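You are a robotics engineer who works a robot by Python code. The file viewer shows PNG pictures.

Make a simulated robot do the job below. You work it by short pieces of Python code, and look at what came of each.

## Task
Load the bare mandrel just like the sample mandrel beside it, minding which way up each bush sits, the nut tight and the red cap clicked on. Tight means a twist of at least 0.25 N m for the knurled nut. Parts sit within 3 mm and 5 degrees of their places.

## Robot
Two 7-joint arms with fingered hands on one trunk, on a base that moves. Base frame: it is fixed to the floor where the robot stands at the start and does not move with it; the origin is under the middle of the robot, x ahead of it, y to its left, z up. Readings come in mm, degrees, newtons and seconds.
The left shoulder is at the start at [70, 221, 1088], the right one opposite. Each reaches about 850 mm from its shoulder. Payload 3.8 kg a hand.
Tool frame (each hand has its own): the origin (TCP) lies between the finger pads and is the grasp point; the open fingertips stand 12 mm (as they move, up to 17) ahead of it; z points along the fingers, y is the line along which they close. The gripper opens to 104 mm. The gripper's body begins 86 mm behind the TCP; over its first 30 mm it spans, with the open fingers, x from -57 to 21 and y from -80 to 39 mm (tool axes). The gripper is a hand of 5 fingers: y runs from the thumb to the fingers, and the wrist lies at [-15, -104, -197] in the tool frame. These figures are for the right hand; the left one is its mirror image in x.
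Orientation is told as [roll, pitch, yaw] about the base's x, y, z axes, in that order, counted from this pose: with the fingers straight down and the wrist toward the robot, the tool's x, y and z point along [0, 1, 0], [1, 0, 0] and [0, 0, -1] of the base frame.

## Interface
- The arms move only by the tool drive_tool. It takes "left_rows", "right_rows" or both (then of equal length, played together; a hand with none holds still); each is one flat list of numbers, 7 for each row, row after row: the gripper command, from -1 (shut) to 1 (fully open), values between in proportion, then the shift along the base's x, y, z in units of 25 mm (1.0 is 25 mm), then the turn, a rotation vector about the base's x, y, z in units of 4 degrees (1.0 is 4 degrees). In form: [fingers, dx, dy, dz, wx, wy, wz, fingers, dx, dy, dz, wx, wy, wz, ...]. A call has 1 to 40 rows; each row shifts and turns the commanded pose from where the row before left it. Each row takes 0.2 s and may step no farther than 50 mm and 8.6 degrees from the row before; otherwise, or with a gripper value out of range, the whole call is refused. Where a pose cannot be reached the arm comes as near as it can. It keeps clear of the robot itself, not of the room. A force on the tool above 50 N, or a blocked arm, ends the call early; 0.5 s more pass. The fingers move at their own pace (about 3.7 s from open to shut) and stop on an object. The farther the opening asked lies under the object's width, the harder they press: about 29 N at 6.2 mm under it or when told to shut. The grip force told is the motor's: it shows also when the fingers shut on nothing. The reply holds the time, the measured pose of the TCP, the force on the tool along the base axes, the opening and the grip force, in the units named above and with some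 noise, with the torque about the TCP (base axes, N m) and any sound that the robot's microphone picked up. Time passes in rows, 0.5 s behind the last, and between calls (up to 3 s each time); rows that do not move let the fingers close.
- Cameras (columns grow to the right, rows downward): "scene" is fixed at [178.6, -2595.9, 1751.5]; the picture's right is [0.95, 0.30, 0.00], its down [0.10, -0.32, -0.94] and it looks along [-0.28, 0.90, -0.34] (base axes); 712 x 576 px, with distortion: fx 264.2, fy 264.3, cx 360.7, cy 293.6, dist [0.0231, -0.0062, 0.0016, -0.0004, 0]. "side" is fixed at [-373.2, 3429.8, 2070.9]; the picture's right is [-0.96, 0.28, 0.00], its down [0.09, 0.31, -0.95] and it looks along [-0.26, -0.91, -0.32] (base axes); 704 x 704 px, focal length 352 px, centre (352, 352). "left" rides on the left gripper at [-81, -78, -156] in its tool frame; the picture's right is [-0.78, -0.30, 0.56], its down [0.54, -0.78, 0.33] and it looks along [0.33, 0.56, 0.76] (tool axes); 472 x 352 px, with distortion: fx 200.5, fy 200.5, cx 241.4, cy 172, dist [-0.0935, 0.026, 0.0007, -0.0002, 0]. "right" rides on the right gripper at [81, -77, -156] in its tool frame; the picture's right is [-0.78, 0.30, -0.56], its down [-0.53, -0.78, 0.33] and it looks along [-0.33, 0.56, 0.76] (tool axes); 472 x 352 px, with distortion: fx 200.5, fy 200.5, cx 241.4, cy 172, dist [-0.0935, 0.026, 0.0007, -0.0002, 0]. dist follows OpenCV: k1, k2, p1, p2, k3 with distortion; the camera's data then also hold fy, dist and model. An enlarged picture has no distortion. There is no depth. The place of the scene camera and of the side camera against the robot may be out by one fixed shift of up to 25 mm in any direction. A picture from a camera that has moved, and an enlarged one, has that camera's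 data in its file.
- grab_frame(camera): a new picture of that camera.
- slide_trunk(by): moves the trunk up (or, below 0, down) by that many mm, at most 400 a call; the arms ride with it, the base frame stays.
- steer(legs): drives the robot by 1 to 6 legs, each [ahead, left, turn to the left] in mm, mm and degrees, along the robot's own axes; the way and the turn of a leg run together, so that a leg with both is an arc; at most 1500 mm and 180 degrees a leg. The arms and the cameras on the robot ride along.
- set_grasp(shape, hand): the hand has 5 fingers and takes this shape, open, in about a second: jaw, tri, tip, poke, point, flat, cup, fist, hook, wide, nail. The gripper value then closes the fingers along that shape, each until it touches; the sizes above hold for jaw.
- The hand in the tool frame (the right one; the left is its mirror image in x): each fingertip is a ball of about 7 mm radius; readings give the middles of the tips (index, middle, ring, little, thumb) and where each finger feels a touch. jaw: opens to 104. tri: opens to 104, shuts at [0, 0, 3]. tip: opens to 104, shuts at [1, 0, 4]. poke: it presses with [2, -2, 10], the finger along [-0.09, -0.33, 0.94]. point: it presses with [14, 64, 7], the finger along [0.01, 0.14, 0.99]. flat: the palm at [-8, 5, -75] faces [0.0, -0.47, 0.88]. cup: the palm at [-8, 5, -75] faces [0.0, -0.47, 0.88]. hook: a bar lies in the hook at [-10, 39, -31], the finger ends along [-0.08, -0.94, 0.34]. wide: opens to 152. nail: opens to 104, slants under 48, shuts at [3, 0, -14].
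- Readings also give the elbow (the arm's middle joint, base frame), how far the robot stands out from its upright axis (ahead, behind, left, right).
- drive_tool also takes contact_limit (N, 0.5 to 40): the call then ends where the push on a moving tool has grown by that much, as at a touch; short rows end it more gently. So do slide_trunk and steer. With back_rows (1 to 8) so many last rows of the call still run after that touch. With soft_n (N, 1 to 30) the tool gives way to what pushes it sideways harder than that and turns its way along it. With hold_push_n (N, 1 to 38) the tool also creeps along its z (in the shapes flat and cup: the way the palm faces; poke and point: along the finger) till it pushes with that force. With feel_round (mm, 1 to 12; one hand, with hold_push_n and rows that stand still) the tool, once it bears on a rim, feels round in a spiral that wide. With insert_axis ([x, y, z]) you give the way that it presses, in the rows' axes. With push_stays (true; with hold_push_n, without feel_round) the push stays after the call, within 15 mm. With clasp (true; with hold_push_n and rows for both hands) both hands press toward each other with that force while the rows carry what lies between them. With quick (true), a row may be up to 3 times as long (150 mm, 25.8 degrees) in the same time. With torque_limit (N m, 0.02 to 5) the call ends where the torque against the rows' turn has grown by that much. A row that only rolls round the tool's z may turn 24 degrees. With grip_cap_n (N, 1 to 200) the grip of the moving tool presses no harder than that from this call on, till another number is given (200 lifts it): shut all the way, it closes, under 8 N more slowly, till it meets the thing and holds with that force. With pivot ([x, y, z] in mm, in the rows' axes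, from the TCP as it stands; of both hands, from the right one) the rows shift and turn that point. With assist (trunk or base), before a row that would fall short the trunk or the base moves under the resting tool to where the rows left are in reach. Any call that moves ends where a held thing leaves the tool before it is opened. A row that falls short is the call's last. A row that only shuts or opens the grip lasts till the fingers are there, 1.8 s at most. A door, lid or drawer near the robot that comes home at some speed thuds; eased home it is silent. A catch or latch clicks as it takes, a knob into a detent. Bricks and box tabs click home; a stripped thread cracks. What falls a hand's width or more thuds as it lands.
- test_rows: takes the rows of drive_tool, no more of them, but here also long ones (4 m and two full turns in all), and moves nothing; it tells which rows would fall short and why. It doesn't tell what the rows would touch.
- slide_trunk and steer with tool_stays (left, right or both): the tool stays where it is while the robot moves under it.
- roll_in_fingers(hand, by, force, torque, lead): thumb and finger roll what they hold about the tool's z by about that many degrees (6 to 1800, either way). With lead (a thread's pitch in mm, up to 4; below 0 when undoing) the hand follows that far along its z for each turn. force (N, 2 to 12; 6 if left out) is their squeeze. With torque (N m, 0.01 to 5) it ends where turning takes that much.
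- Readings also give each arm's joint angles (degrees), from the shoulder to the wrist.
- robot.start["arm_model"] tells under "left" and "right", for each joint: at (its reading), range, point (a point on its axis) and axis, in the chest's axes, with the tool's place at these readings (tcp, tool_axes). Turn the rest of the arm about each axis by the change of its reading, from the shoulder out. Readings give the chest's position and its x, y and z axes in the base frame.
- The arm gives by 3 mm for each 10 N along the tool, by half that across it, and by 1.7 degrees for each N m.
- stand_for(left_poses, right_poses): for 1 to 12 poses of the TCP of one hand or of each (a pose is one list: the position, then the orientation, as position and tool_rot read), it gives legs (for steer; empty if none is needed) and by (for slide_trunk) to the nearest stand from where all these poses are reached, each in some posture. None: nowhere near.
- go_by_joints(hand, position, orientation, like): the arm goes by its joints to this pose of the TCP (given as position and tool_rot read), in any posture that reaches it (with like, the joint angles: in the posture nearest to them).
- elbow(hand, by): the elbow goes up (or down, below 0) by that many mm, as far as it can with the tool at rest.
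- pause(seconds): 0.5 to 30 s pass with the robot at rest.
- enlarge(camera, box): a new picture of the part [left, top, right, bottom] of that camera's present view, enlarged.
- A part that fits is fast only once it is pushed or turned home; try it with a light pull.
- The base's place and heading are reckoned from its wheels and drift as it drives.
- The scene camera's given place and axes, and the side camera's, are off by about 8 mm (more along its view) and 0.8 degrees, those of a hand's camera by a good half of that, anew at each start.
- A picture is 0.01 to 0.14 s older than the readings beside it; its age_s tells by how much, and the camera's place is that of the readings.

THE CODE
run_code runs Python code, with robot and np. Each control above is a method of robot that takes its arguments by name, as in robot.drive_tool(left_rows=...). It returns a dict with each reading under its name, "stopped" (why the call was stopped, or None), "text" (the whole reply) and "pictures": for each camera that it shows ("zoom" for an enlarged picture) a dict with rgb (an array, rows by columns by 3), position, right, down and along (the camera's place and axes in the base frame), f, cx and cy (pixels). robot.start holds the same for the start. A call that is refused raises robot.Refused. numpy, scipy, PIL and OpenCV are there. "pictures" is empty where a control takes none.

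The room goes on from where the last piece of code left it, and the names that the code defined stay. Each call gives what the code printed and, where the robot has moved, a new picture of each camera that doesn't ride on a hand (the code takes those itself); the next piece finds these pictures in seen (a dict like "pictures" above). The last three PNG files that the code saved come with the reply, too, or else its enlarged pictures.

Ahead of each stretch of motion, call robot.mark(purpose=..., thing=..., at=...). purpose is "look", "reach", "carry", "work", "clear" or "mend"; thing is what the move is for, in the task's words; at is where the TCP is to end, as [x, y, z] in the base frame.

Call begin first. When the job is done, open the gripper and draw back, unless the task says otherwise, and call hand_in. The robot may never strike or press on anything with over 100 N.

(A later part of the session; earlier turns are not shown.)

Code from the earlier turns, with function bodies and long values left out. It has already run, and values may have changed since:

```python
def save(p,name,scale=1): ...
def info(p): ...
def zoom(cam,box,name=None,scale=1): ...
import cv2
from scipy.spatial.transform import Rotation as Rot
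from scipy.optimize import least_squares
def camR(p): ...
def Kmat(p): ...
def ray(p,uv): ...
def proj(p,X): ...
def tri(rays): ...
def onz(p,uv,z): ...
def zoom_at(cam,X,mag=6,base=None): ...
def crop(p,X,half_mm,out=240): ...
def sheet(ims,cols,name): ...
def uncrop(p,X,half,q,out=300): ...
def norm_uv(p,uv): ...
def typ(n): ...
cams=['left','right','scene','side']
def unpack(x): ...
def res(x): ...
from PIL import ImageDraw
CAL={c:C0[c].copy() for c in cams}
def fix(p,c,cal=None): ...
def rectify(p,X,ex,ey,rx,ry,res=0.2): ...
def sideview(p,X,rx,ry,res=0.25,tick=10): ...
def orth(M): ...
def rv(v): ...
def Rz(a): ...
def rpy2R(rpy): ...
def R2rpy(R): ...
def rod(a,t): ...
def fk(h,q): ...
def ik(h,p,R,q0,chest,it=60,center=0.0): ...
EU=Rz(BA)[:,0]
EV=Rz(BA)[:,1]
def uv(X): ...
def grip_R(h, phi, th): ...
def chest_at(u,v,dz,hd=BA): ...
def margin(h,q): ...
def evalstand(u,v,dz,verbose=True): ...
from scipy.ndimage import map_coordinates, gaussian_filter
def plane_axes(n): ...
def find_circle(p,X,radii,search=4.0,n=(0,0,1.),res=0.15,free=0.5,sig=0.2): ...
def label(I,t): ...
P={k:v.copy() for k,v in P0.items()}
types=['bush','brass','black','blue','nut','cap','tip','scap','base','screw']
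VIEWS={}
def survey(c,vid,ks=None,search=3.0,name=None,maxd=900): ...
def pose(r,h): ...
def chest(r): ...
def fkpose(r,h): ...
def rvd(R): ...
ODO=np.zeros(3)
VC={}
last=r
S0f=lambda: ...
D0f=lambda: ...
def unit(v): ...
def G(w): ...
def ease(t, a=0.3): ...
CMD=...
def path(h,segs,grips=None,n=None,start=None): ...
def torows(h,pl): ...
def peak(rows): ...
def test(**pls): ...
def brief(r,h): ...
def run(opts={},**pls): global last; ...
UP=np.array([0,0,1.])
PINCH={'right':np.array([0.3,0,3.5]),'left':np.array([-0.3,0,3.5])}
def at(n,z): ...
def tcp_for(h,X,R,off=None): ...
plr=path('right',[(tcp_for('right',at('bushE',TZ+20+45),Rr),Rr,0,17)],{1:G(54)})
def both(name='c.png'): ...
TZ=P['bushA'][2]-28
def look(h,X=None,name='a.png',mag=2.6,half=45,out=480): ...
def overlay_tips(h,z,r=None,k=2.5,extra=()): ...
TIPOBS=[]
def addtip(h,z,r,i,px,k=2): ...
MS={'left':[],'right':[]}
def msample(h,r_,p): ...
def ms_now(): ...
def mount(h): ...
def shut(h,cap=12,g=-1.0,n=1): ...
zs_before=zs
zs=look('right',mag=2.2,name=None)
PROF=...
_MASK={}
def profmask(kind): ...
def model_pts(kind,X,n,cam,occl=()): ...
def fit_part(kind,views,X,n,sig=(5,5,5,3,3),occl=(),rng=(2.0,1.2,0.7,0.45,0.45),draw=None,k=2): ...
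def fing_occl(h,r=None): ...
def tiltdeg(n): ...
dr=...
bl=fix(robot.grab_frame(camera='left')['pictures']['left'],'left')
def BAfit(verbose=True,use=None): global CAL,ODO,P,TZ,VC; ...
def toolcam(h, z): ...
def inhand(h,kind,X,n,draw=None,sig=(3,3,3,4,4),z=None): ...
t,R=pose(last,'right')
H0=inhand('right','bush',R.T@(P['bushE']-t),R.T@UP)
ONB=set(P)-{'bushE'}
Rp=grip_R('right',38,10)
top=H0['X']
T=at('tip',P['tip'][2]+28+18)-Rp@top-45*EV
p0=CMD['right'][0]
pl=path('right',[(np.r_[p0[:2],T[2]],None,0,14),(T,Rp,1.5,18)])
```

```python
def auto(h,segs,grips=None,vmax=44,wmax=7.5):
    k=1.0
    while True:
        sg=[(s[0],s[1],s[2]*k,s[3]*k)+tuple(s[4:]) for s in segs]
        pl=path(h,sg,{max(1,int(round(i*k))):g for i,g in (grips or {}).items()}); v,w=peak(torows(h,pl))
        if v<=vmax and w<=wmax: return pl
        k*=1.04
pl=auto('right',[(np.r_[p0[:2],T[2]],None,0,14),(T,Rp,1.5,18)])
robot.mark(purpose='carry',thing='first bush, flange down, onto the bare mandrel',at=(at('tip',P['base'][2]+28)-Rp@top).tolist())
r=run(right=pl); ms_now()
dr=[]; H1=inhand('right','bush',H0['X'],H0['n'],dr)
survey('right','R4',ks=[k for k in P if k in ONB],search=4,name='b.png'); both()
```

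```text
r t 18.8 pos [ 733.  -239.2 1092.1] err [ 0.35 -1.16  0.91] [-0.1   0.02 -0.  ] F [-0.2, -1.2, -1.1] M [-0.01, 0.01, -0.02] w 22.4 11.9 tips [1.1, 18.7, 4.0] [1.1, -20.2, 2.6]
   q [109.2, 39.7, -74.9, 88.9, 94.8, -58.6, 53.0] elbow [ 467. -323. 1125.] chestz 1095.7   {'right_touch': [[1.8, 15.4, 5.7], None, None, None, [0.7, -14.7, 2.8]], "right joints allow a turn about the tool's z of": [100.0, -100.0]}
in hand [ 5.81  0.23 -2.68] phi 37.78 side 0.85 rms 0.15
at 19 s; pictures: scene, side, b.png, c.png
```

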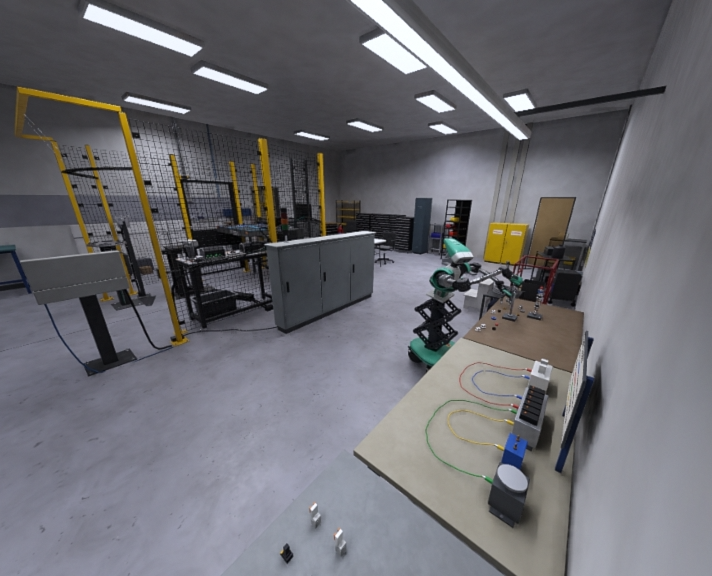

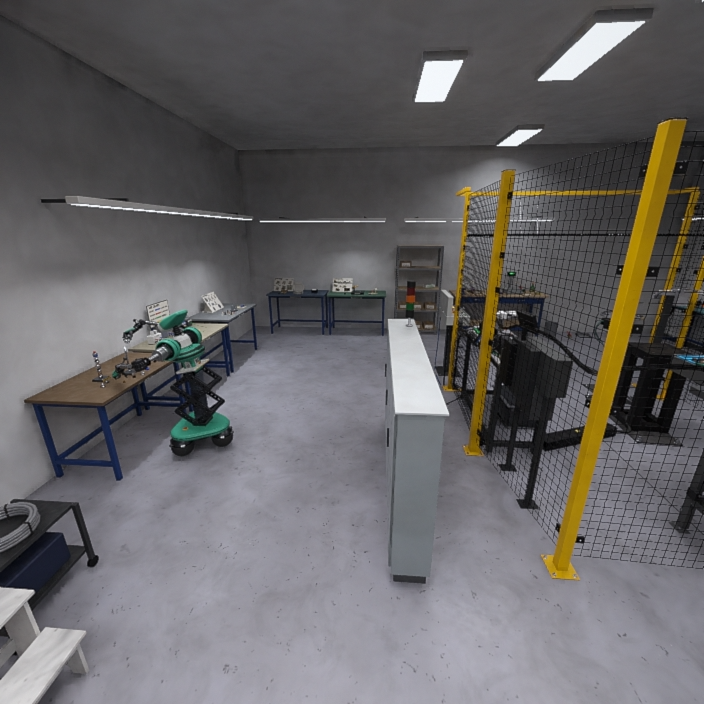

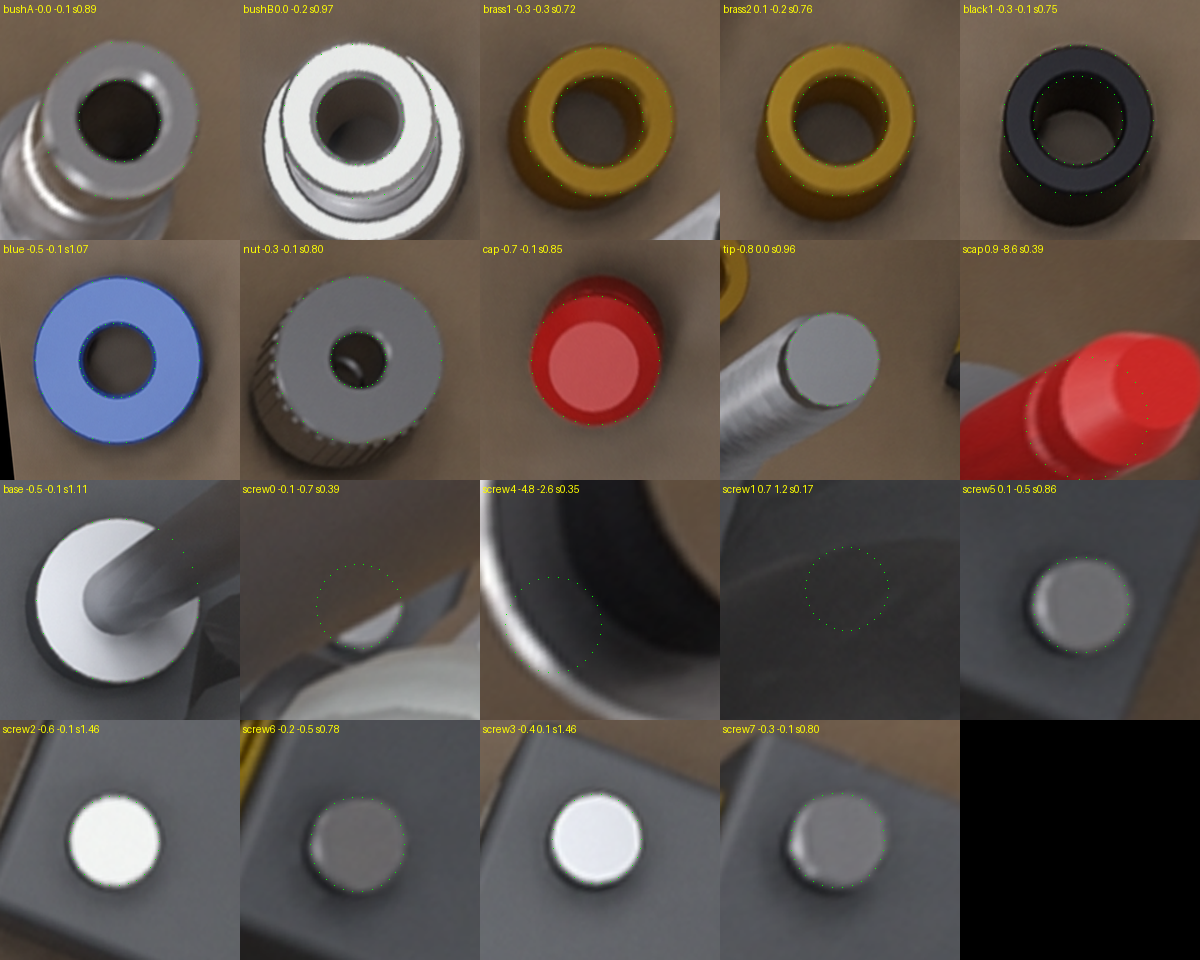

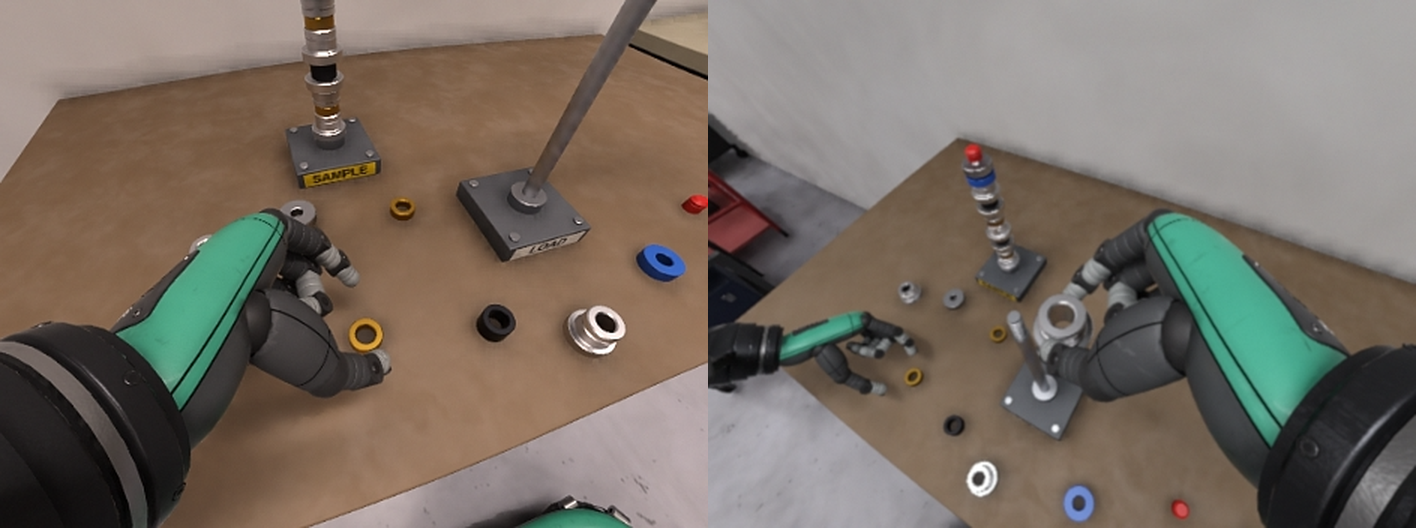

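```python
BAfit(); print(np.array(MS['right']))
def viewpose(h,vid):
    o=list(VIEWS[vid].values())[0]; D=VC[vid]; Rc=o['R']@rv(np.radians(D[3:])); pc=o['pos']+o['R']@D[:3]; t,R=mount(h); Rt=Rc@R.T
    return pc-Rt@t,Rt
tv,Rv=viewpose('right','R4'); print('by vision',tv-CMD['right'][0],rvd(Rv@CMD['right'][1].T))
n_t=Rp.T@UP; top=H1['X']; mid=top-14*H1['n']
def tcp_top(z,R,mid,half): return at('tip',z-half)-R@mid
tipz=P['tip'][2]
pl=path('right',[(tcp_top(tipz+28+18,Rp,mid,14),None,0,4,.5),(tcp_top(tipz+28+5,Rp,mid,14),None,2,5,.5)])
r=run(right=pl); ms_now()
zs=look('right',X=at('tip',tipz+10),mag=3.6,half=35)
survey('right','R5',ks=[k for k in P if k in ONB and k!='scap'],search=3,name='b.png')
```

```text
rms 0.46 tip [ 749.68 -193.93 1051.03] [0.71 0.53] 1.0 basez 812.96 TZ 778.43
left [ 3.64 -2.78 -8.21 -0.21 -0.12 -0.13] [0.52 0.55 1.01 0.09 0.09 0.09]
right [-0.27 -3.91  2.86 -0.2   0.36 -0.38] [0.49 0.51 1.06 0.08 0.08 0.08]
outl [('side', 'base', [0.9, -2.6])] tips [ 0.1  -0.41 -0.3   0.67 -0.08  0.63 -0.6  -0.95]
L2 [ 0.04 -0.11 -0.12 -0.03 -0.04 -0.04]
R3 [-0.35  0.51 -0.09 -0.06  0.03 -0.03]
R4 [ 0.09 -0.33  0.28 -0.02 -0.02 -0.02]
[[  80.8   -77.43 -156.04   -0.07   -0.04    0.01]
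 [  81.07  -76.53 -155.19    0.09   -0.25    0.02]
 [  80.91  -76.6  -157.05   -0.08    0.12   -0.03]
 [  81.04  -76.7  -156.94   -0.08    0.06   -0.02]
 [  80.6   -78.49 -155.87   -0.04    0.03   -0.01]]
by vision [-0.61 -0.82  0.46] [-0.05  0.02  0.03]
r t 20.1 pos [ 748.9 -197.4 1078.7] err [-0.17 -0.55  0.37] [-0.08  0.12  0.  ] F [-1.3, -0.1, -1.0] M [-0.02, -0.01, 0.01] w 22.4 12.3 tips [1.1, 18.7, 4.0] [1.1, -20.2, 2.6]
   q [109.4, 34.3, -77.6, 88.1, 91.0, -55.9, 58.3] elbow [ 481. -297. 1128.] chestz 1096.8   {'right_touch': [[1.8, 14.8, 4.3], None, None, None, [1.2, -14.7, 2.5]], "right joints allow a turn about the tool's z of": [100.0, -100.0]}
at 20 s; pictures: scene, side, a.png, b.png
```

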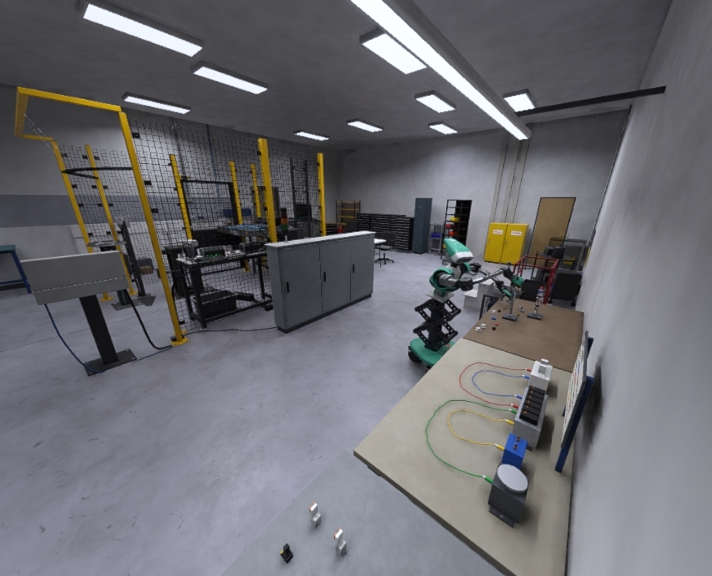

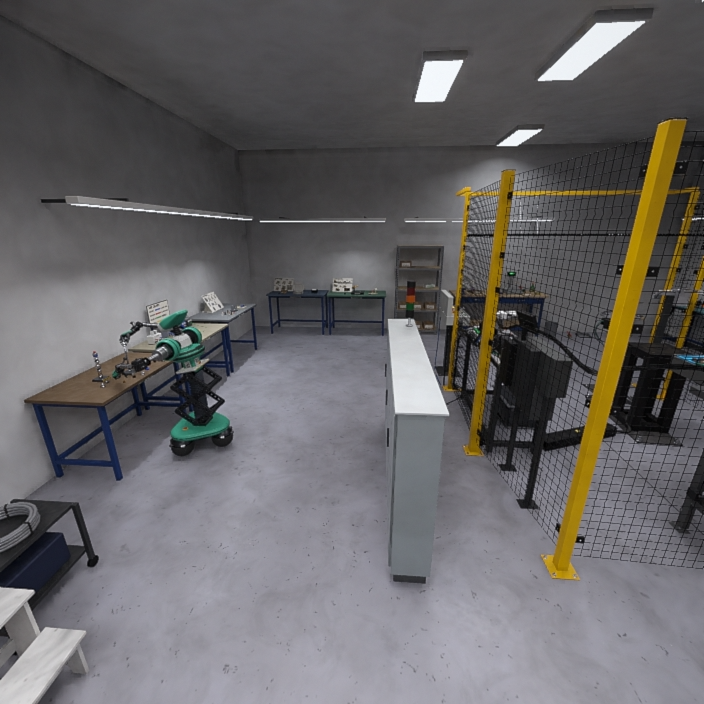

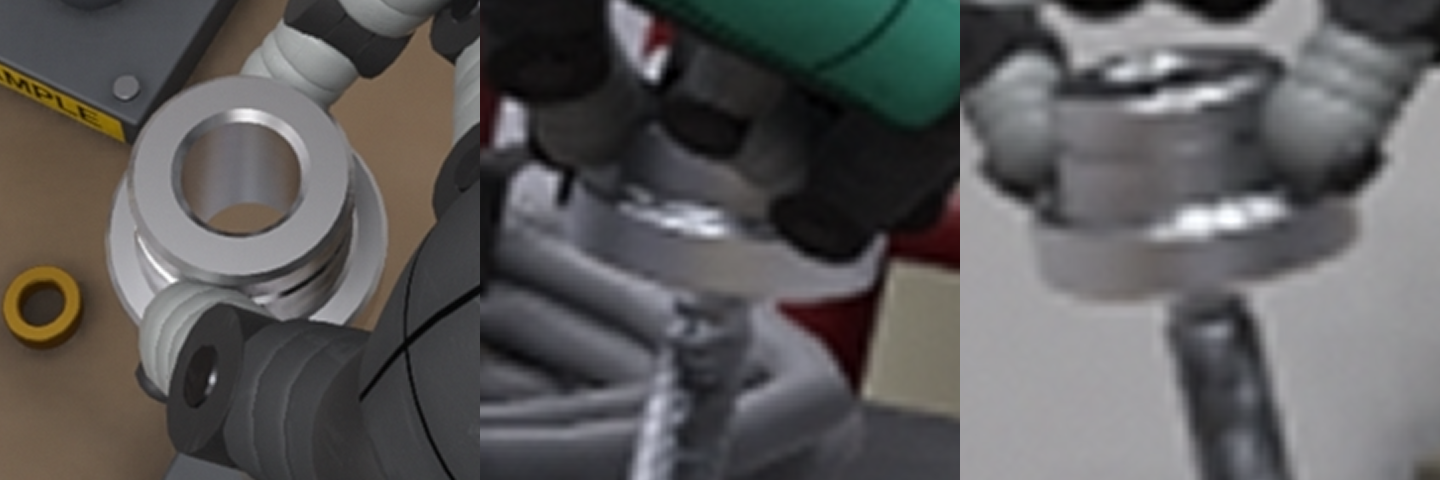

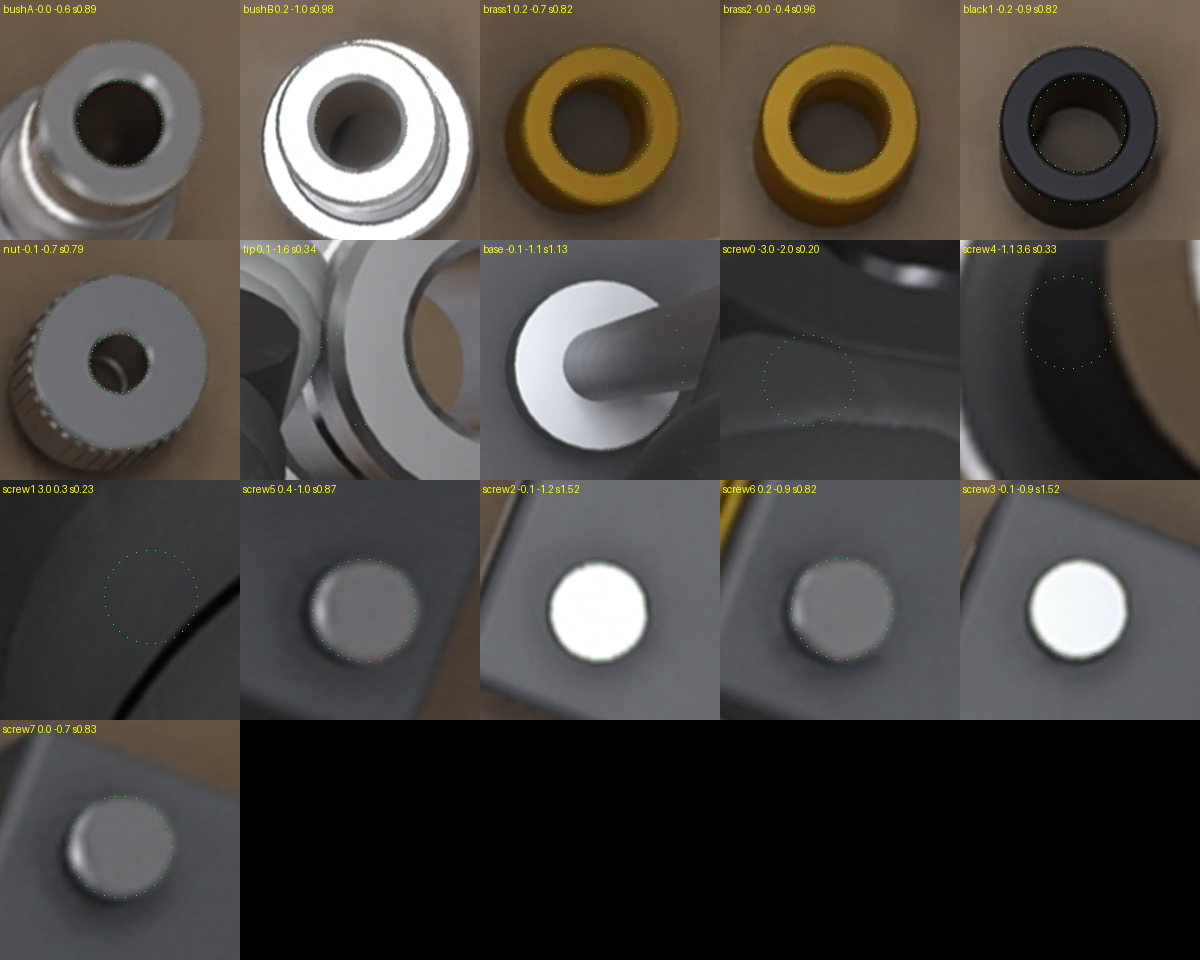

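```python
BAfit(False); tv,Rv=viewpose('right','R5'); print('by vision',tv-CMD['right'][0],rvd(Rv@CMD['right'][1].T))
def line(h,T,step=5.0,g=None):
    p,R,g0=CMD[h]; n=max(1,int(np.ceil(np.linalg.norm(T-p)/step))); return [(p+(T-p)*(i+1)/n,R,g0 if g is None else g) for i in range(n)]
r=run({'contact_limit':6},right=line('right',tcp_top(tipz-42,Rp,mid,14)))
zs=look('right',mag=3.0,half=45)
H2=inhand('right','bush',H1['X'],H1['n'])
```

```text
rms 0.46 tip [ 749.75 -194.1  1050.98] [0.69 0.5 ] 1.0 basez 812.99 TZ 778.43
by vision [-0.57 -0.67  0.25] [-0.    0.08  0.03]
r t 23.7 pos [ 748.8 -197.6 1003.4] err [-0.34 -0.58  0.07] [0.12 0.08 0.1 ] F [2.2, 0.2, -0.8] M [-0.02, 0.0, -0.01] w 22.4 11.9 tips [1.1, 18.7, 4.0] [0.8, -19.1, 3.3]
   q [103.6, 36.9, -81.9, 92.8, 85.6, -48.2, 60.1] elbow [ 478. -307. 1098.] chestz 1095.4   {'right_touch': [[1.0, 15.5, 4.6], None, None, None, [0.9, -13.9, 3.8]], "right joints allow a turn about the tool's z of": [110.0, -110.0]}
in hand [ 5.86  1.07 -2.19] phi 38.05 side 1.13 rms 0.17
at 24 s; pictures: scene, side, a.png
```

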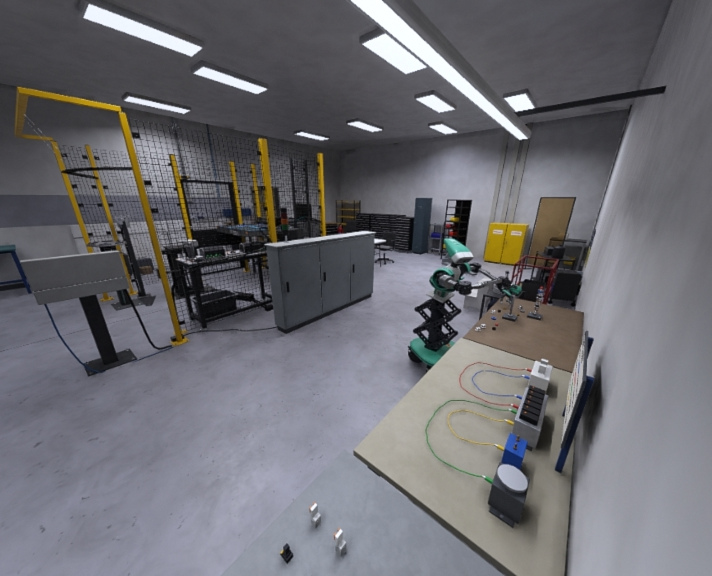

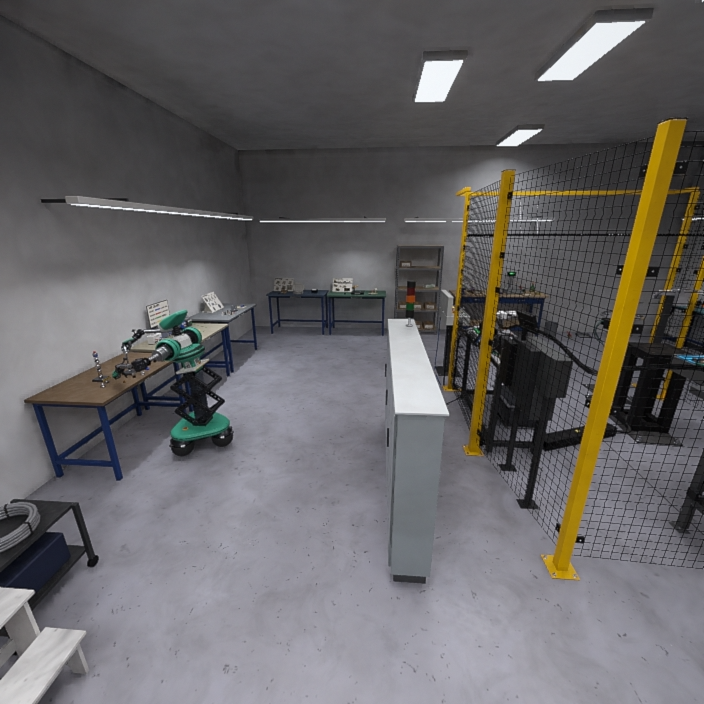

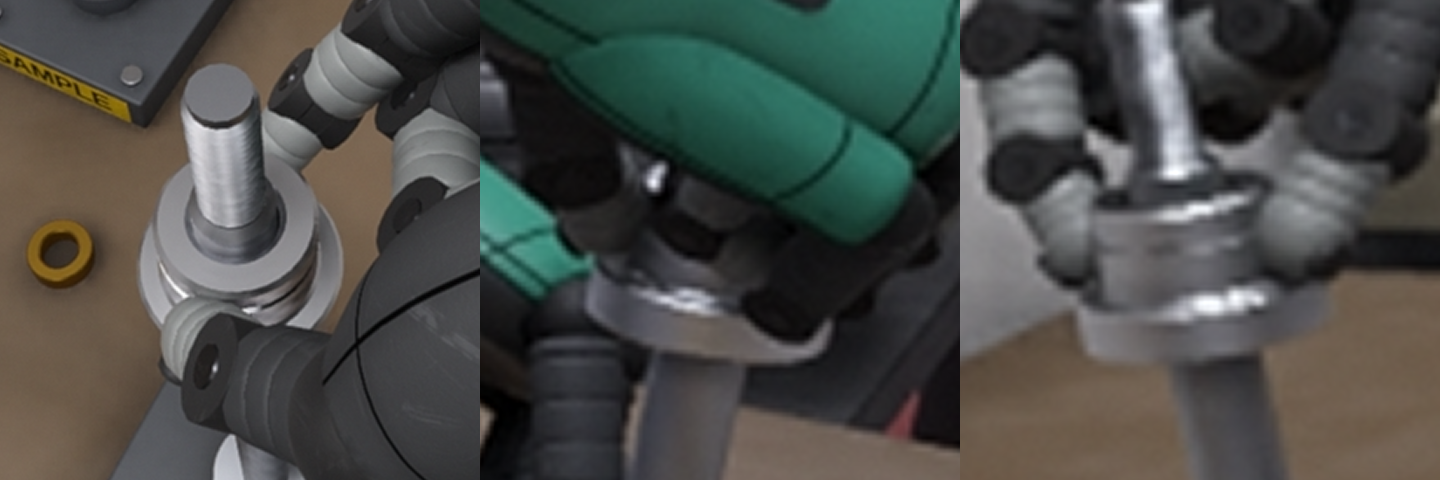

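```python
CMD['right'][0]=CMD['right'][0]+[-0.9,-0.5,0.2]
seat=P['base'][2]
r=run(right=path('right',[(tcp_top(seat+28+7,Rp,mid,14),None,0,13,.25)]))
r=run({'contact_limit':4},right=line('right',tcp_top(seat+28-3,Rp,mid,14),2.5)); print(r['text'][:600])
bl=fix(robot.grab_frame(camera='left')['pictures']['left'],'left'); z=fix(zoom_at('left',at('tip',830),3,bl),'left'); save(z,'a.png',2); both()
```

```text
r t 26.6 pos [ 749.5 -197.9  842.7] err [ 0.36 -0.88  0.4 ] [ 0.02  0.1  -0.1 ] F [-2.8, -0.7, -1.1] M [0.0, 0.02, 0.01] w 22.4 12.2 tips [0.4, 18.2, 3.7] [0.5, -20.1, 2.9]
   q [89.3, 35.9, -89.3, 90.3, 73.0, -32.6, 60.9] elbow [ 475. -303. 1034.] chestz 1097.4   {'right_touch': [[-0.2, 14.7, 4.0], None, None, None, [0.0, -15.3, 3.1]], "right joints allow a turn about the tool's z of": [120.0, -10.0]}
r t 28.2 pos [ 749.6 -194.8  836.6] err [0.46 2.22 4.3 ] [ 0.   0.  -0.1] F [-1.4, -0.1, 0.4] M [-0.01, 0.0, 0.01] w 22.4 12.2 tips [0.4, 18.2, 3.7] [0.9, -20.4, 3.1]
   q [88.5, 35.8, -89.3, 89.9, 72.4, -32.0, 60.8] elbow [ 474. -301. 1030.] chestz 1097.3 STOP stopped in row 4 (right hand): the force on the tool changed by as much as was asked; the commanded pose now lies on the row's line, as far along as the tool got {'right_touch': [[-0.9, 14.6, 4.7], None, None, None, [-0.2, -14.3, 3.5]], "right joints allow a turn about the tool's z of": [110.0, -10.0], 'stopped in row 4 (right hand)': "the force on the tool changed by as much as was asked; the commanded pose now lies on the row's line, as far along as the tool got"}
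clock: 28.2
left_position: [747.2, 27.4, 834.4]
left_tool_rot: [-35.8, -0.2, -21.6]
left_wrist_force: [0.0, -0.2, 0.9]
left_moment: [0.0, -0.02, 0.03]
left_gripper_width: 48.4
left_grip_force: 0.0
left_shape: tip
left_fingertips: [[0.3, 31.1, 3.8], [9.5, -3.0, -47.3], [24.9, -7.1, -55.1], [36.9, -8.4, -62.0], [0.1, -31.6, 3.0]]
left_joint angles: [71.1, 83.7, -75.1, 115.2, 88.1, -27.6, 39.8]
left_elbow: [484.4, 427.2, 1064.5]
right_position: [749.6, -194.8, 836.6]
right_tool_rot: [38.0, 0.0, -11.5]
right_wrist_force: [-1.4, -0.1, 0.4]
right_moment: [-0.01, 0.0, 0.01]
right_gripper_width: 22.4
at 28 s; pictures: scene, side, a.png, c.png
```

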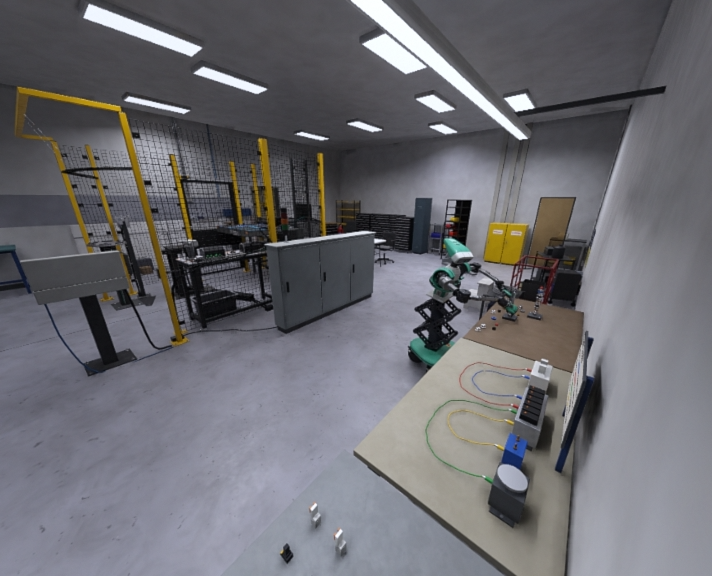

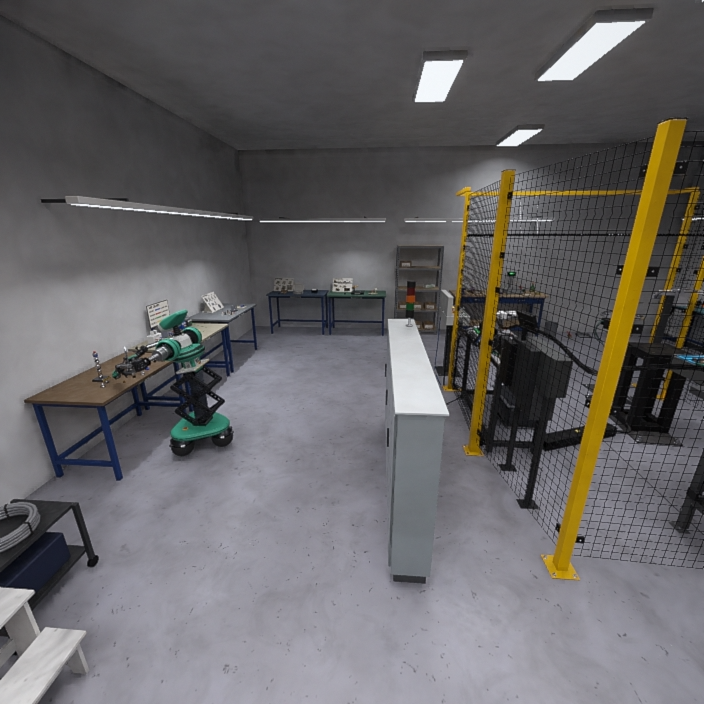

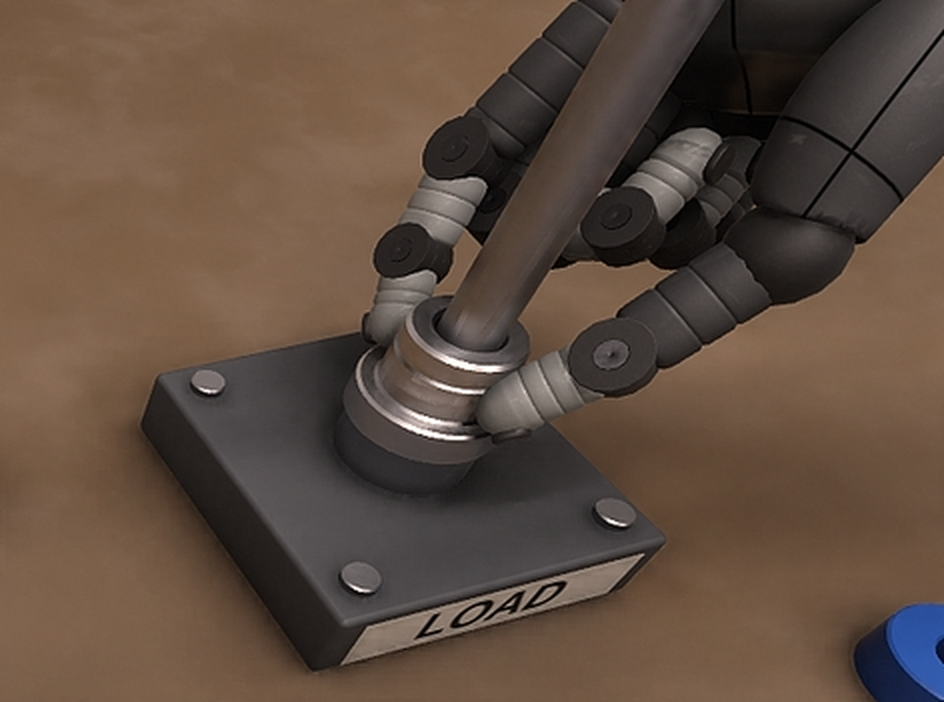

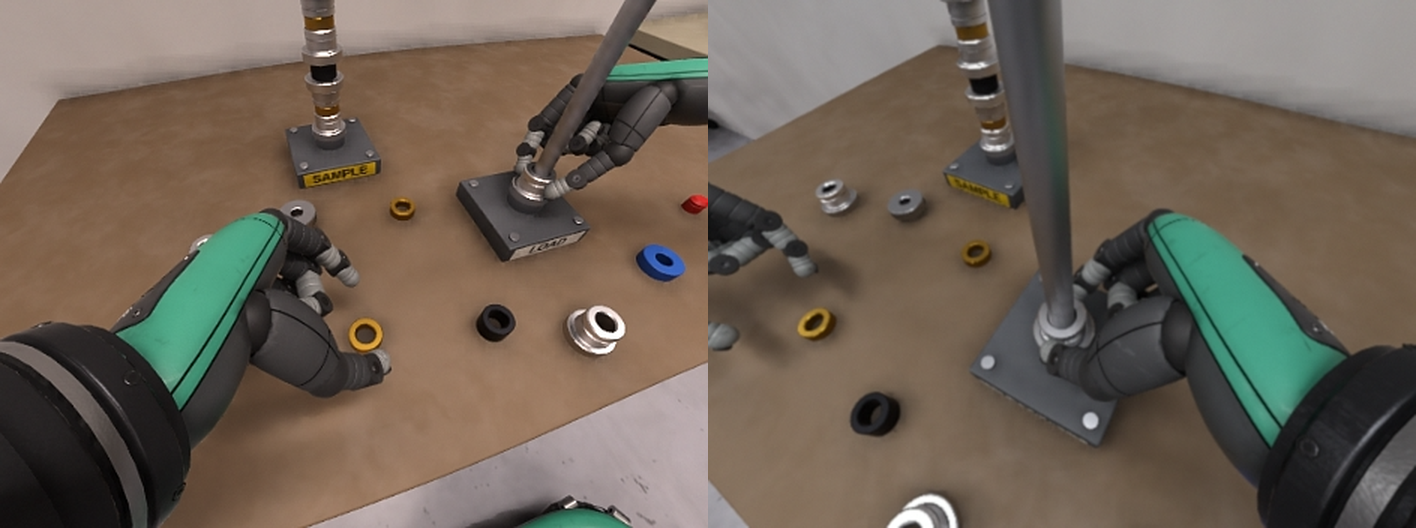

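```python
CMD['right'][0][2]=836.0
def sim(h,pl,q0,ch=None):
    ch=ch or chest(last); q=np.array(q0,float); Q=[];E=[];PT=[]
    for p,R,g in pl:
        q,e,pts=ik(h,p,R,q,ch,25); Q.append(q);E.append(e);PT.append(pts)
    return np.array(Q),np.array(E),np.array(PT)
Q,E,_=sim('right',plr,[118.1,73.4,-45.2,104.4,90.2,-115.,28.6]); print('check',Q[-1],E.max())
J7=np.array([0,0.602,0.799])
def flip_plan(k,phi,th,th2,verbose=True):
    h='right'; Ra=grip_R(h,phi,th); Rb=grip_R(h,phi+180,th2); st=CMD[h]
    Ta=tcp_for(h,at(k,TZ+21),Ra); Tb=tcp_for(h,at('tip',1075),Rb); Tc=tcp_for(h,at('tip',858),Rb)
    p1=path(h,[(st[0]-60*EV,None,0,6),(Ta+[0,0,40],Ra,3,30)],start=st); p1+=path(h,[(Ta,None,0,4)],start=p1[-1])
    out=[]
    # roll about the wrist axis, by way of fingers-down
    ax=Ra@J7; w=ax*180
    if (rv(np.radians(w/2))@Ra)[2,2]>0: w=-w
    p2=path(h,[(np.r_[Ta[:2],Tb[2]],None,0,20),(None,w,2,32),(Tb,Rb,4,36)],start=p1[-1]); p3=path(h,[(Tc,None,0,12)],start=p2[-1])
    Q,E,PT=sim(h,p1+p2+p3,last[h+'_joint angles']); i1=len(p1)-1; i2=i1+len(p2)
    print(k,phi,th,th2,'err %.1f'%E.max(),'margin %.0f'%min(margin(h,q) for q in Q),'step %.0f'%np.abs(np.diff(Q,axis=0)).max(),Q[i1].round(),Q[i2].round(),Q[-1].round(),'j6 at pick',uv(PT[i1][5]).round(),'at seat',uv(PT[-1][5]).round())
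for k in['bushD','bushC']:
    for th in[40,55,70,85]:
        for th2 in[-40,-20]: flip_plan(k,-85,th,th2)
```

```text
check [ 81.01  87.62 -84.28  86.95 132.81 -35.95  -5.16] 0.05217079288845217
bushD -85 40 -40 err 34.9 margin 0 step 14 [  81.   84. -124.  126.  -51.  -72.   43.] [ 76.  35. -72. 118. -17. -64. 172.] [ 21.  11. -38.  98. -68. -26. 172.] j6 at pick [ 423. -249.  832.] at seat [561.   8. 825.]
bushD -85 40 -20 err 31.8 margin 0 step 15 [  81.   84. -124.  126.  -51.  -72.   43.] [ 76.  44. -69. 115.  -9. -32. 172.] [ 28.  20. -37.  94. -53.  -3. 171.] j6 at pick [ 423. -249.  832.] at seat [603. -58. 825.]
bushD -85 55 -40 err 19.0 margin 0 step 11 [  77.   93. -119.  123.  -71.  -54.   57.] [ 76.  35. -72. 118. -17. -64. 172.] [ 21.  11. -38.  98. -68. -26. 172.] j6 at pick [ 408. -306.  832.] at seat [561.   8. 825.]
bushD -85 55 -20 err 7.3 margin 0 step 11 [  77.   93. -119.  123.  -71.  -54.   57.] [ 76.  44. -69. 115.  -9. -32. 172.] [ 28.  20. -37.  94. -53.  -3. 171.] j6 at pick [ 408. -306.  832.] at seat [603. -58. 825.]
bushD -85 70 -40 err 0.1 margin 0 step 17 [  76.   98. -117.  117. -100.  -45.   81.] [ 60.  29. -56. 118. -19. -60. 157.] [ 21.  11. -38.  98. -68. -26. 172.] j6 at pick [ 408. -364.  832.] at seat [561.   8. 825.]
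bushD -85 70 -20 err 0.1 margin 6 step 17 [  76.   98. -117.  117. -100.  -45.   81.] [ 53.  32. -43. 115.   9. -32. 134.] [ 26.  19. -35.  94. -15.  -2. 132.] j6 at pick [ 408. -364.  832.] at seat [603. -58. 825.]
bushD -85 85 -40 err 263.6 margin 0 step 31 [  71.   97. -110.  107. -128.  -48.  109.] [-66. 139.  85. 119.  15. -62. 172.] [-66. 139.  66. 116.  14. -50. 172.] j6 at pick [ 424. -421.  832.] at seat [ 591.  -39. 1026.]
bushD -85 85 -20 err 234.0 margin 0 step 119 [  71.   97. -110.  107. -128.  -48.  109.] [-66. 131.  82. 114.  16. -29. 172.] [-66. 135.  64. 109.  14. -22. 172.] j6 at pick [ 424. -421.  832.] at seat [ 627.  -89. 1014.]
bushC -85 40 -40 err 33.3 margin 0 step 11 [  89.   65. -131.  127.  -39.  -89.   38.] [ 76.  35. -72. 118. -17. -64. 172.] [ 21.  11. -38.  98. -68. -26. 172.] j6 at pick [ 437. -160.  832.] at seat [561.   8. 825.]
bushC -85 40 -20 err 33.0 margin 0 step 13 [  89.   65. -131.  127.  -39.  -89.   38.] [ 76.  44. -69. 115.  -9. -32. 172.] [ 28.  20. -37.  94. -53.  -3. 171.] j6 at pick [ 437. -160.  832.] at seat [603. -58. 825.]
bushC -85 55 -40 err 33.3 margin 0 step 13 [  79.   79. -121.  128.  -58.  -65.   41.] [ 76.  35. -72. 118. -17. -64. 172.] [ 21.  11. -38.  98. -68. -26. 172.] j6 at pick [ 422. -217.  832.] at seat [561.   8. 825.]
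bushC -85 55 -20 err 29.8 margin 0 step 12 [  79.   79. -121.  128.  -58.  -65.   41.] [ 76.  44. -69. 115.  -9. -32. 172.] [ 28.  20. -37.  94. -53.  -3. 171.] j6 at pick [ 422. -217.  832.] at seat [603. -58. 825.]
bushC -85 70 -40 err 10.7 margin 0 step 12 [  71.   88. -112.  124.  -80.  -47.   59.] [ 76.  35. -72. 118. -17. -64. 172.] [ 21.  11. -38.  98. -68. -26. 172.] j6 at pick [ 422. -276.  832.] at seat [561.   8. 825.]
bushC -85 70 -20 err 0.6 margin 0 step 12 [  71.   88. -112.  124.  -80.  -47.   59.] [ 71.  43. -64. 115.  -6. -32. 166.] [ 28.  20. -37.  94. -53.  -3. 171.] j6 at pick [ 422. -276.  832.] at seat [603. -58. 825.]
bushC -85 85 -40 err 0.1 margin 5 step 23 [  61.   91.  -99.  117. -112.  -40.   88.] [ 39.   9. -35. 118. -21. -51. 129.] [ 13.  -2. -25.  98. -65. -13. 155.] j6 at pick [ 438. -332.  832.] at seat [561.   8. 825.]
bushC -85 85 -20 err 234.0 margin 0 step 25 [  61.   91.  -99.  117. -112.  -40.   88.] [-66. 131.  82. 114.  16. -29. 172.] [-66. 135.  64. 109.  14. -22. 172.] j6 at pick [ 438. -332.  832.] at seat [ 627.  -89. 1014.]
at 28 s; pictures: none, as the robot has not moved
```

```python
def shaft_path(h,mid,z0,z1,a0,a1,n,g=-1.0,e=.25,k0=0.0,k1=1.0):
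    # the pinch point (mid, tool frame) slides down the mandrel's axis while lean and heading change
    out=[]
    for i in range(1,n+1):
        k=ease(i/n,e); kk=ease((i/n-k0)/(k1-k0),.35); R=grip_R(h,*(np.array(a0)+(np.array(a1)-np.array(a0))*kk))
        out.append((at('tip',z0+(z1-z0)*k)-R@mid,R,g))
    return out
def flip_plan(k,phi,th,th2,phi3,mode,q0=None,st=None):
    h='right'; Ra=grip_R(h,phi,th); Rb=grip_R(h,phi+180,th2); st=st or CMD[h]
    Ta=tcp_for(h,at(k,TZ+21),Ra); Tb=tcp_for(h,at('tip',1065),Rb)
    p1=path(h,[(st[0]-60*EV,None,0,6),(Ta+[0,0,40],Ra,3,30)],start=st); p1+=path(h,[(Ta,None,0,4)],start=p1[-1])
    ax=Ra@J7; w=ax*180
    if (rv(np.radians(w/2))@Ra)[2,2]>0: w=-w
    w2=rvd(Rb@Ra.T); w2*=np.sign(w2@w)
    p2=path(h,[(np.r_[Ta[:2],Tb[2]],None,0,20),(None,w if mode==0 else w2,2,34),(Tb,Rb,4,36)],start=p1[-1])
    p3=shaft_path(h,PINCH[h],1065,990,(phi+180,th2),(phi+180,th2),5)+shaft_path(h,PINCH[h],990,858,(phi+180,th2),(phi3,th2),12)
    Q,E,PT=sim(h,p1+p2+p3,last[h+'_joint angles'] if q0 is None else q0); i1=len(p1)-1; i2=i1+len(p2); dq=np.abs(np.diff(Q,axis=0)).max(1)
    print(k,phi,th,th2,phi3,mode,'err %.1f'%E.max(),'mar %.0f'%min(margin(h,q) for q in Q),'step %.0f %.0f %.0f'%(dq[:i1].max(),dq[i1:i2].max(),dq[i2:].max()),Q[i1].round().astype(int),Q[i2].round().astype(int),Q[-1].round().astype(int),'j6 seat',uv(PT[-1][5]).round())
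for k in['bushD','bushC']:
    for th in[55,70]:
        for th2 in[-10,5,20]:
            for mode in(0,1): flip_plan(k,-82,th,th2,72,mode)
```

```text
bushD -82 55 -10 72 0 err 2.4 mar 0 step 11 12 5 [  78   95 -119  125  -69  -50   57] [ 70  44 -64 108 -10 -14 172] [ 75  43 -87 100 -12 -15 162] j6 seat [632. -82. 905.]
bushD -82 55 -10 72 1 err 12.2 mar 0 step 11 17 4 [  78   95 -119  125  -69  -50   57] [-47 147  41 108 130  43  77] [-66 147  45 101 135  31  47] j6 seat [629. -87. 913.]
bushD -82 55 5 72 0 err 0.0 mar 0 step 11 16 4 [  78   95 -119  125  -69  -50   57] [ 79  44 -71  97  -3  10 172] [ 79  41 -89  88 -16   9 165] j6 seat [ 682. -111.  905.]
bushD -82 55 5 72 1 err 21.6 mar 0 step 11 26 4 [  78   95 -119  125  -69  -50   57] [-51 147  42  97  95  40 110] [-66 147  44  92  88  24  89] j6 seat [ 671. -118.  919.]
bushD -82 55 20 72 0 err 0.1 mar 2 step 11 25 2 [  78   95 -119  125  -69  -50   57] [ 90  39 -84  81   7  34 170] [ 85  34 -95  71  -7  32 158] j6 seat [ 738. -127.  905.]
bushD -82 55 20 72 1 err 53.5 mar 0 step 11 34 3 [  78   95 -119  125  -69  -50   57] [-62 147  54  81  57  45 142] [-66 147  45  85  49  31 122] j6 seat [ 704. -140.  933.]
bushD -82 70 -10 72 0 err 0.1 mar 7 step 18 20 3 [  81   99 -120  118 -100  -40   84] [ 53  34 -42 108  33 -17 115] [ 53  38 -59 100  28 -18 105] j6 seat [632. -82. 905.]
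bushD -82 70 -10 72 1 err 151.8 mar 0 step 18 48 2 [  81   99 -120  118 -100  -40   84] [-66 130  79 108  18 -11 172] [-66 141  58 105   6 -18 172] j6 seat [637. -77. 983.]
bushD -82 70 5 72 0 err 10.3 mar 0 step 18 44 3 [  81   99 -120  118 -100  -40   84] [ 92  46 -88  97  48  13 130] [  89   40 -103   88   36   10  122] j6 seat [ 682. -111.  905.]
bushD -82 70 5 72 1 err 44.7 mar 0 step 18 56 4 [  81   99 -120  118 -100  -40   84] [ 79  44 -71  97   0  10 170] [ 80  41 -90  88 -13   8 163] j6 seat [ 682. -111.  905.]
bushD -82 70 20 72 0 err 41.3 mar 0 step 18 54 2 [  81   99 -120  118 -100  -40   84] [ 114   35 -120   81   50   42  145] [ 105   27 -129   71   40   37  130] j6 seat [ 738. -127.  905.]
bushD -82 70 20 72 1 err 69.3 mar 0 step 18 61 2 [  81   99 -120  118 -100  -40   84] [ 89  39 -82  81   4  34 172] [ 84  34 -93  71 -10  32 159] j6 seat [ 738. -127.  905.]
bushC -82 55 -10 72 0 err 26.7 mar 0 step 9 12 5 [  79   81 -120  129  -55  -62   41] [ 70  44 -64 108 -10 -14 172] [ 75  43 -87 100 -12 -15 162] j6 seat [632. -82. 905.]
bushC -82 55 -10 72 1 err 20.7 mar 0 step 9 17 3 [  79   81 -120  129  -55  -62   41] [ 57  37 -48 108  24 -15 128] [ 58  40 -66 100  19 -16 119] j6 seat [632. -82. 905.]
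bushC -82 55 5 72 0 err 23.7 mar 0 step 9 14 4 [  79   81 -120  129  -55  -62   41] [ 79  44 -71  97  -3  10 172] [ 79  41 -89  88 -16   9 165] j6 seat [ 682. -111.  905.]
bushC -82 55 5 72 1 err 18.8 mar 0 step 9 19 4 [  79   81 -120  129  -55  -62   41] [ 74  42 -64  97 155 -11  12] [ 74  41 -82  88 141 -10   5] j6 seat [ 682. -111.  905.]
bushC -82 55 20 72 0 err 20.2 mar 0 step 9 16 2 [  79   81 -120  129  -55  -62   41] [ 94  39 -90  81  15  34 165] [  89   34 -101   71    1   32  152] j6 seat [ 738. -127.  905.]
bushC -82 55 20 72 1 err 17.6 mar 0 step 9 20 2 [  79   81 -120  129  -55  -62   41] [ 79  37 -67  81 164 -34   5] [ 74  33 -77  71 149 -35  -9] j6 seat [ 738. -127.  905.]
bushC -82 70 -10 72 0 err 0.1 mar 1 step 11 11 4 [  72   89 -112  126  -77  -44   59] [ 65  42 -58 108   3 -14 155] [ 68  43 -79 100   0 -15 145] j6 seat [632. -82. 905.]
bushC -82 70 -10 72 1 err 151.8 mar 0 step 11 69 2 [  72   89 -112  126  -77  -44   59] [-66 130  79 108  18 -11 172] [-66 141  58 105   6 -18 172] j6 seat [637. -77. 983.]
bushC -82 70 5 72 0 err 0.1 mar 2 step 11 11 3 [  72   89 -112  126  -77  -44   59] [ 95  46 -92  97  54  15 125] [  91   40 -105   88   42   11  117] j6 seat [ 682. -111.  905.]
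bushC -82 70 5 72 1 err 21.6 mar 0 step 11 21 4 [  72   89 -112  126  -77  -44   59] [-51 147  42  97  95  40 110] [-66 147  44  92  88  24  89] j6 seat [ 671. -118.  919.]
bushC -82 70 20 72 0 err 53.5 mar 0 step 11 51 3 [  72   89 -112  126  -77  -44   59] [-62 147  55  81  56  44 142] [-66 147  45  85  49  31 122] j6 seat [ 704. -140.  933.]
bushC -82 70 20 72 1 err 53.5 mar 0 step 11 24 3 [  72   89 -112  126  -77  -44   59] [-62 147  54  81  57  45 142] [-66 147  45  85  49  31 122] j6 seat [ 704. -140.  933.]
at 28 s; pictures: none, as the robot has not moved
```

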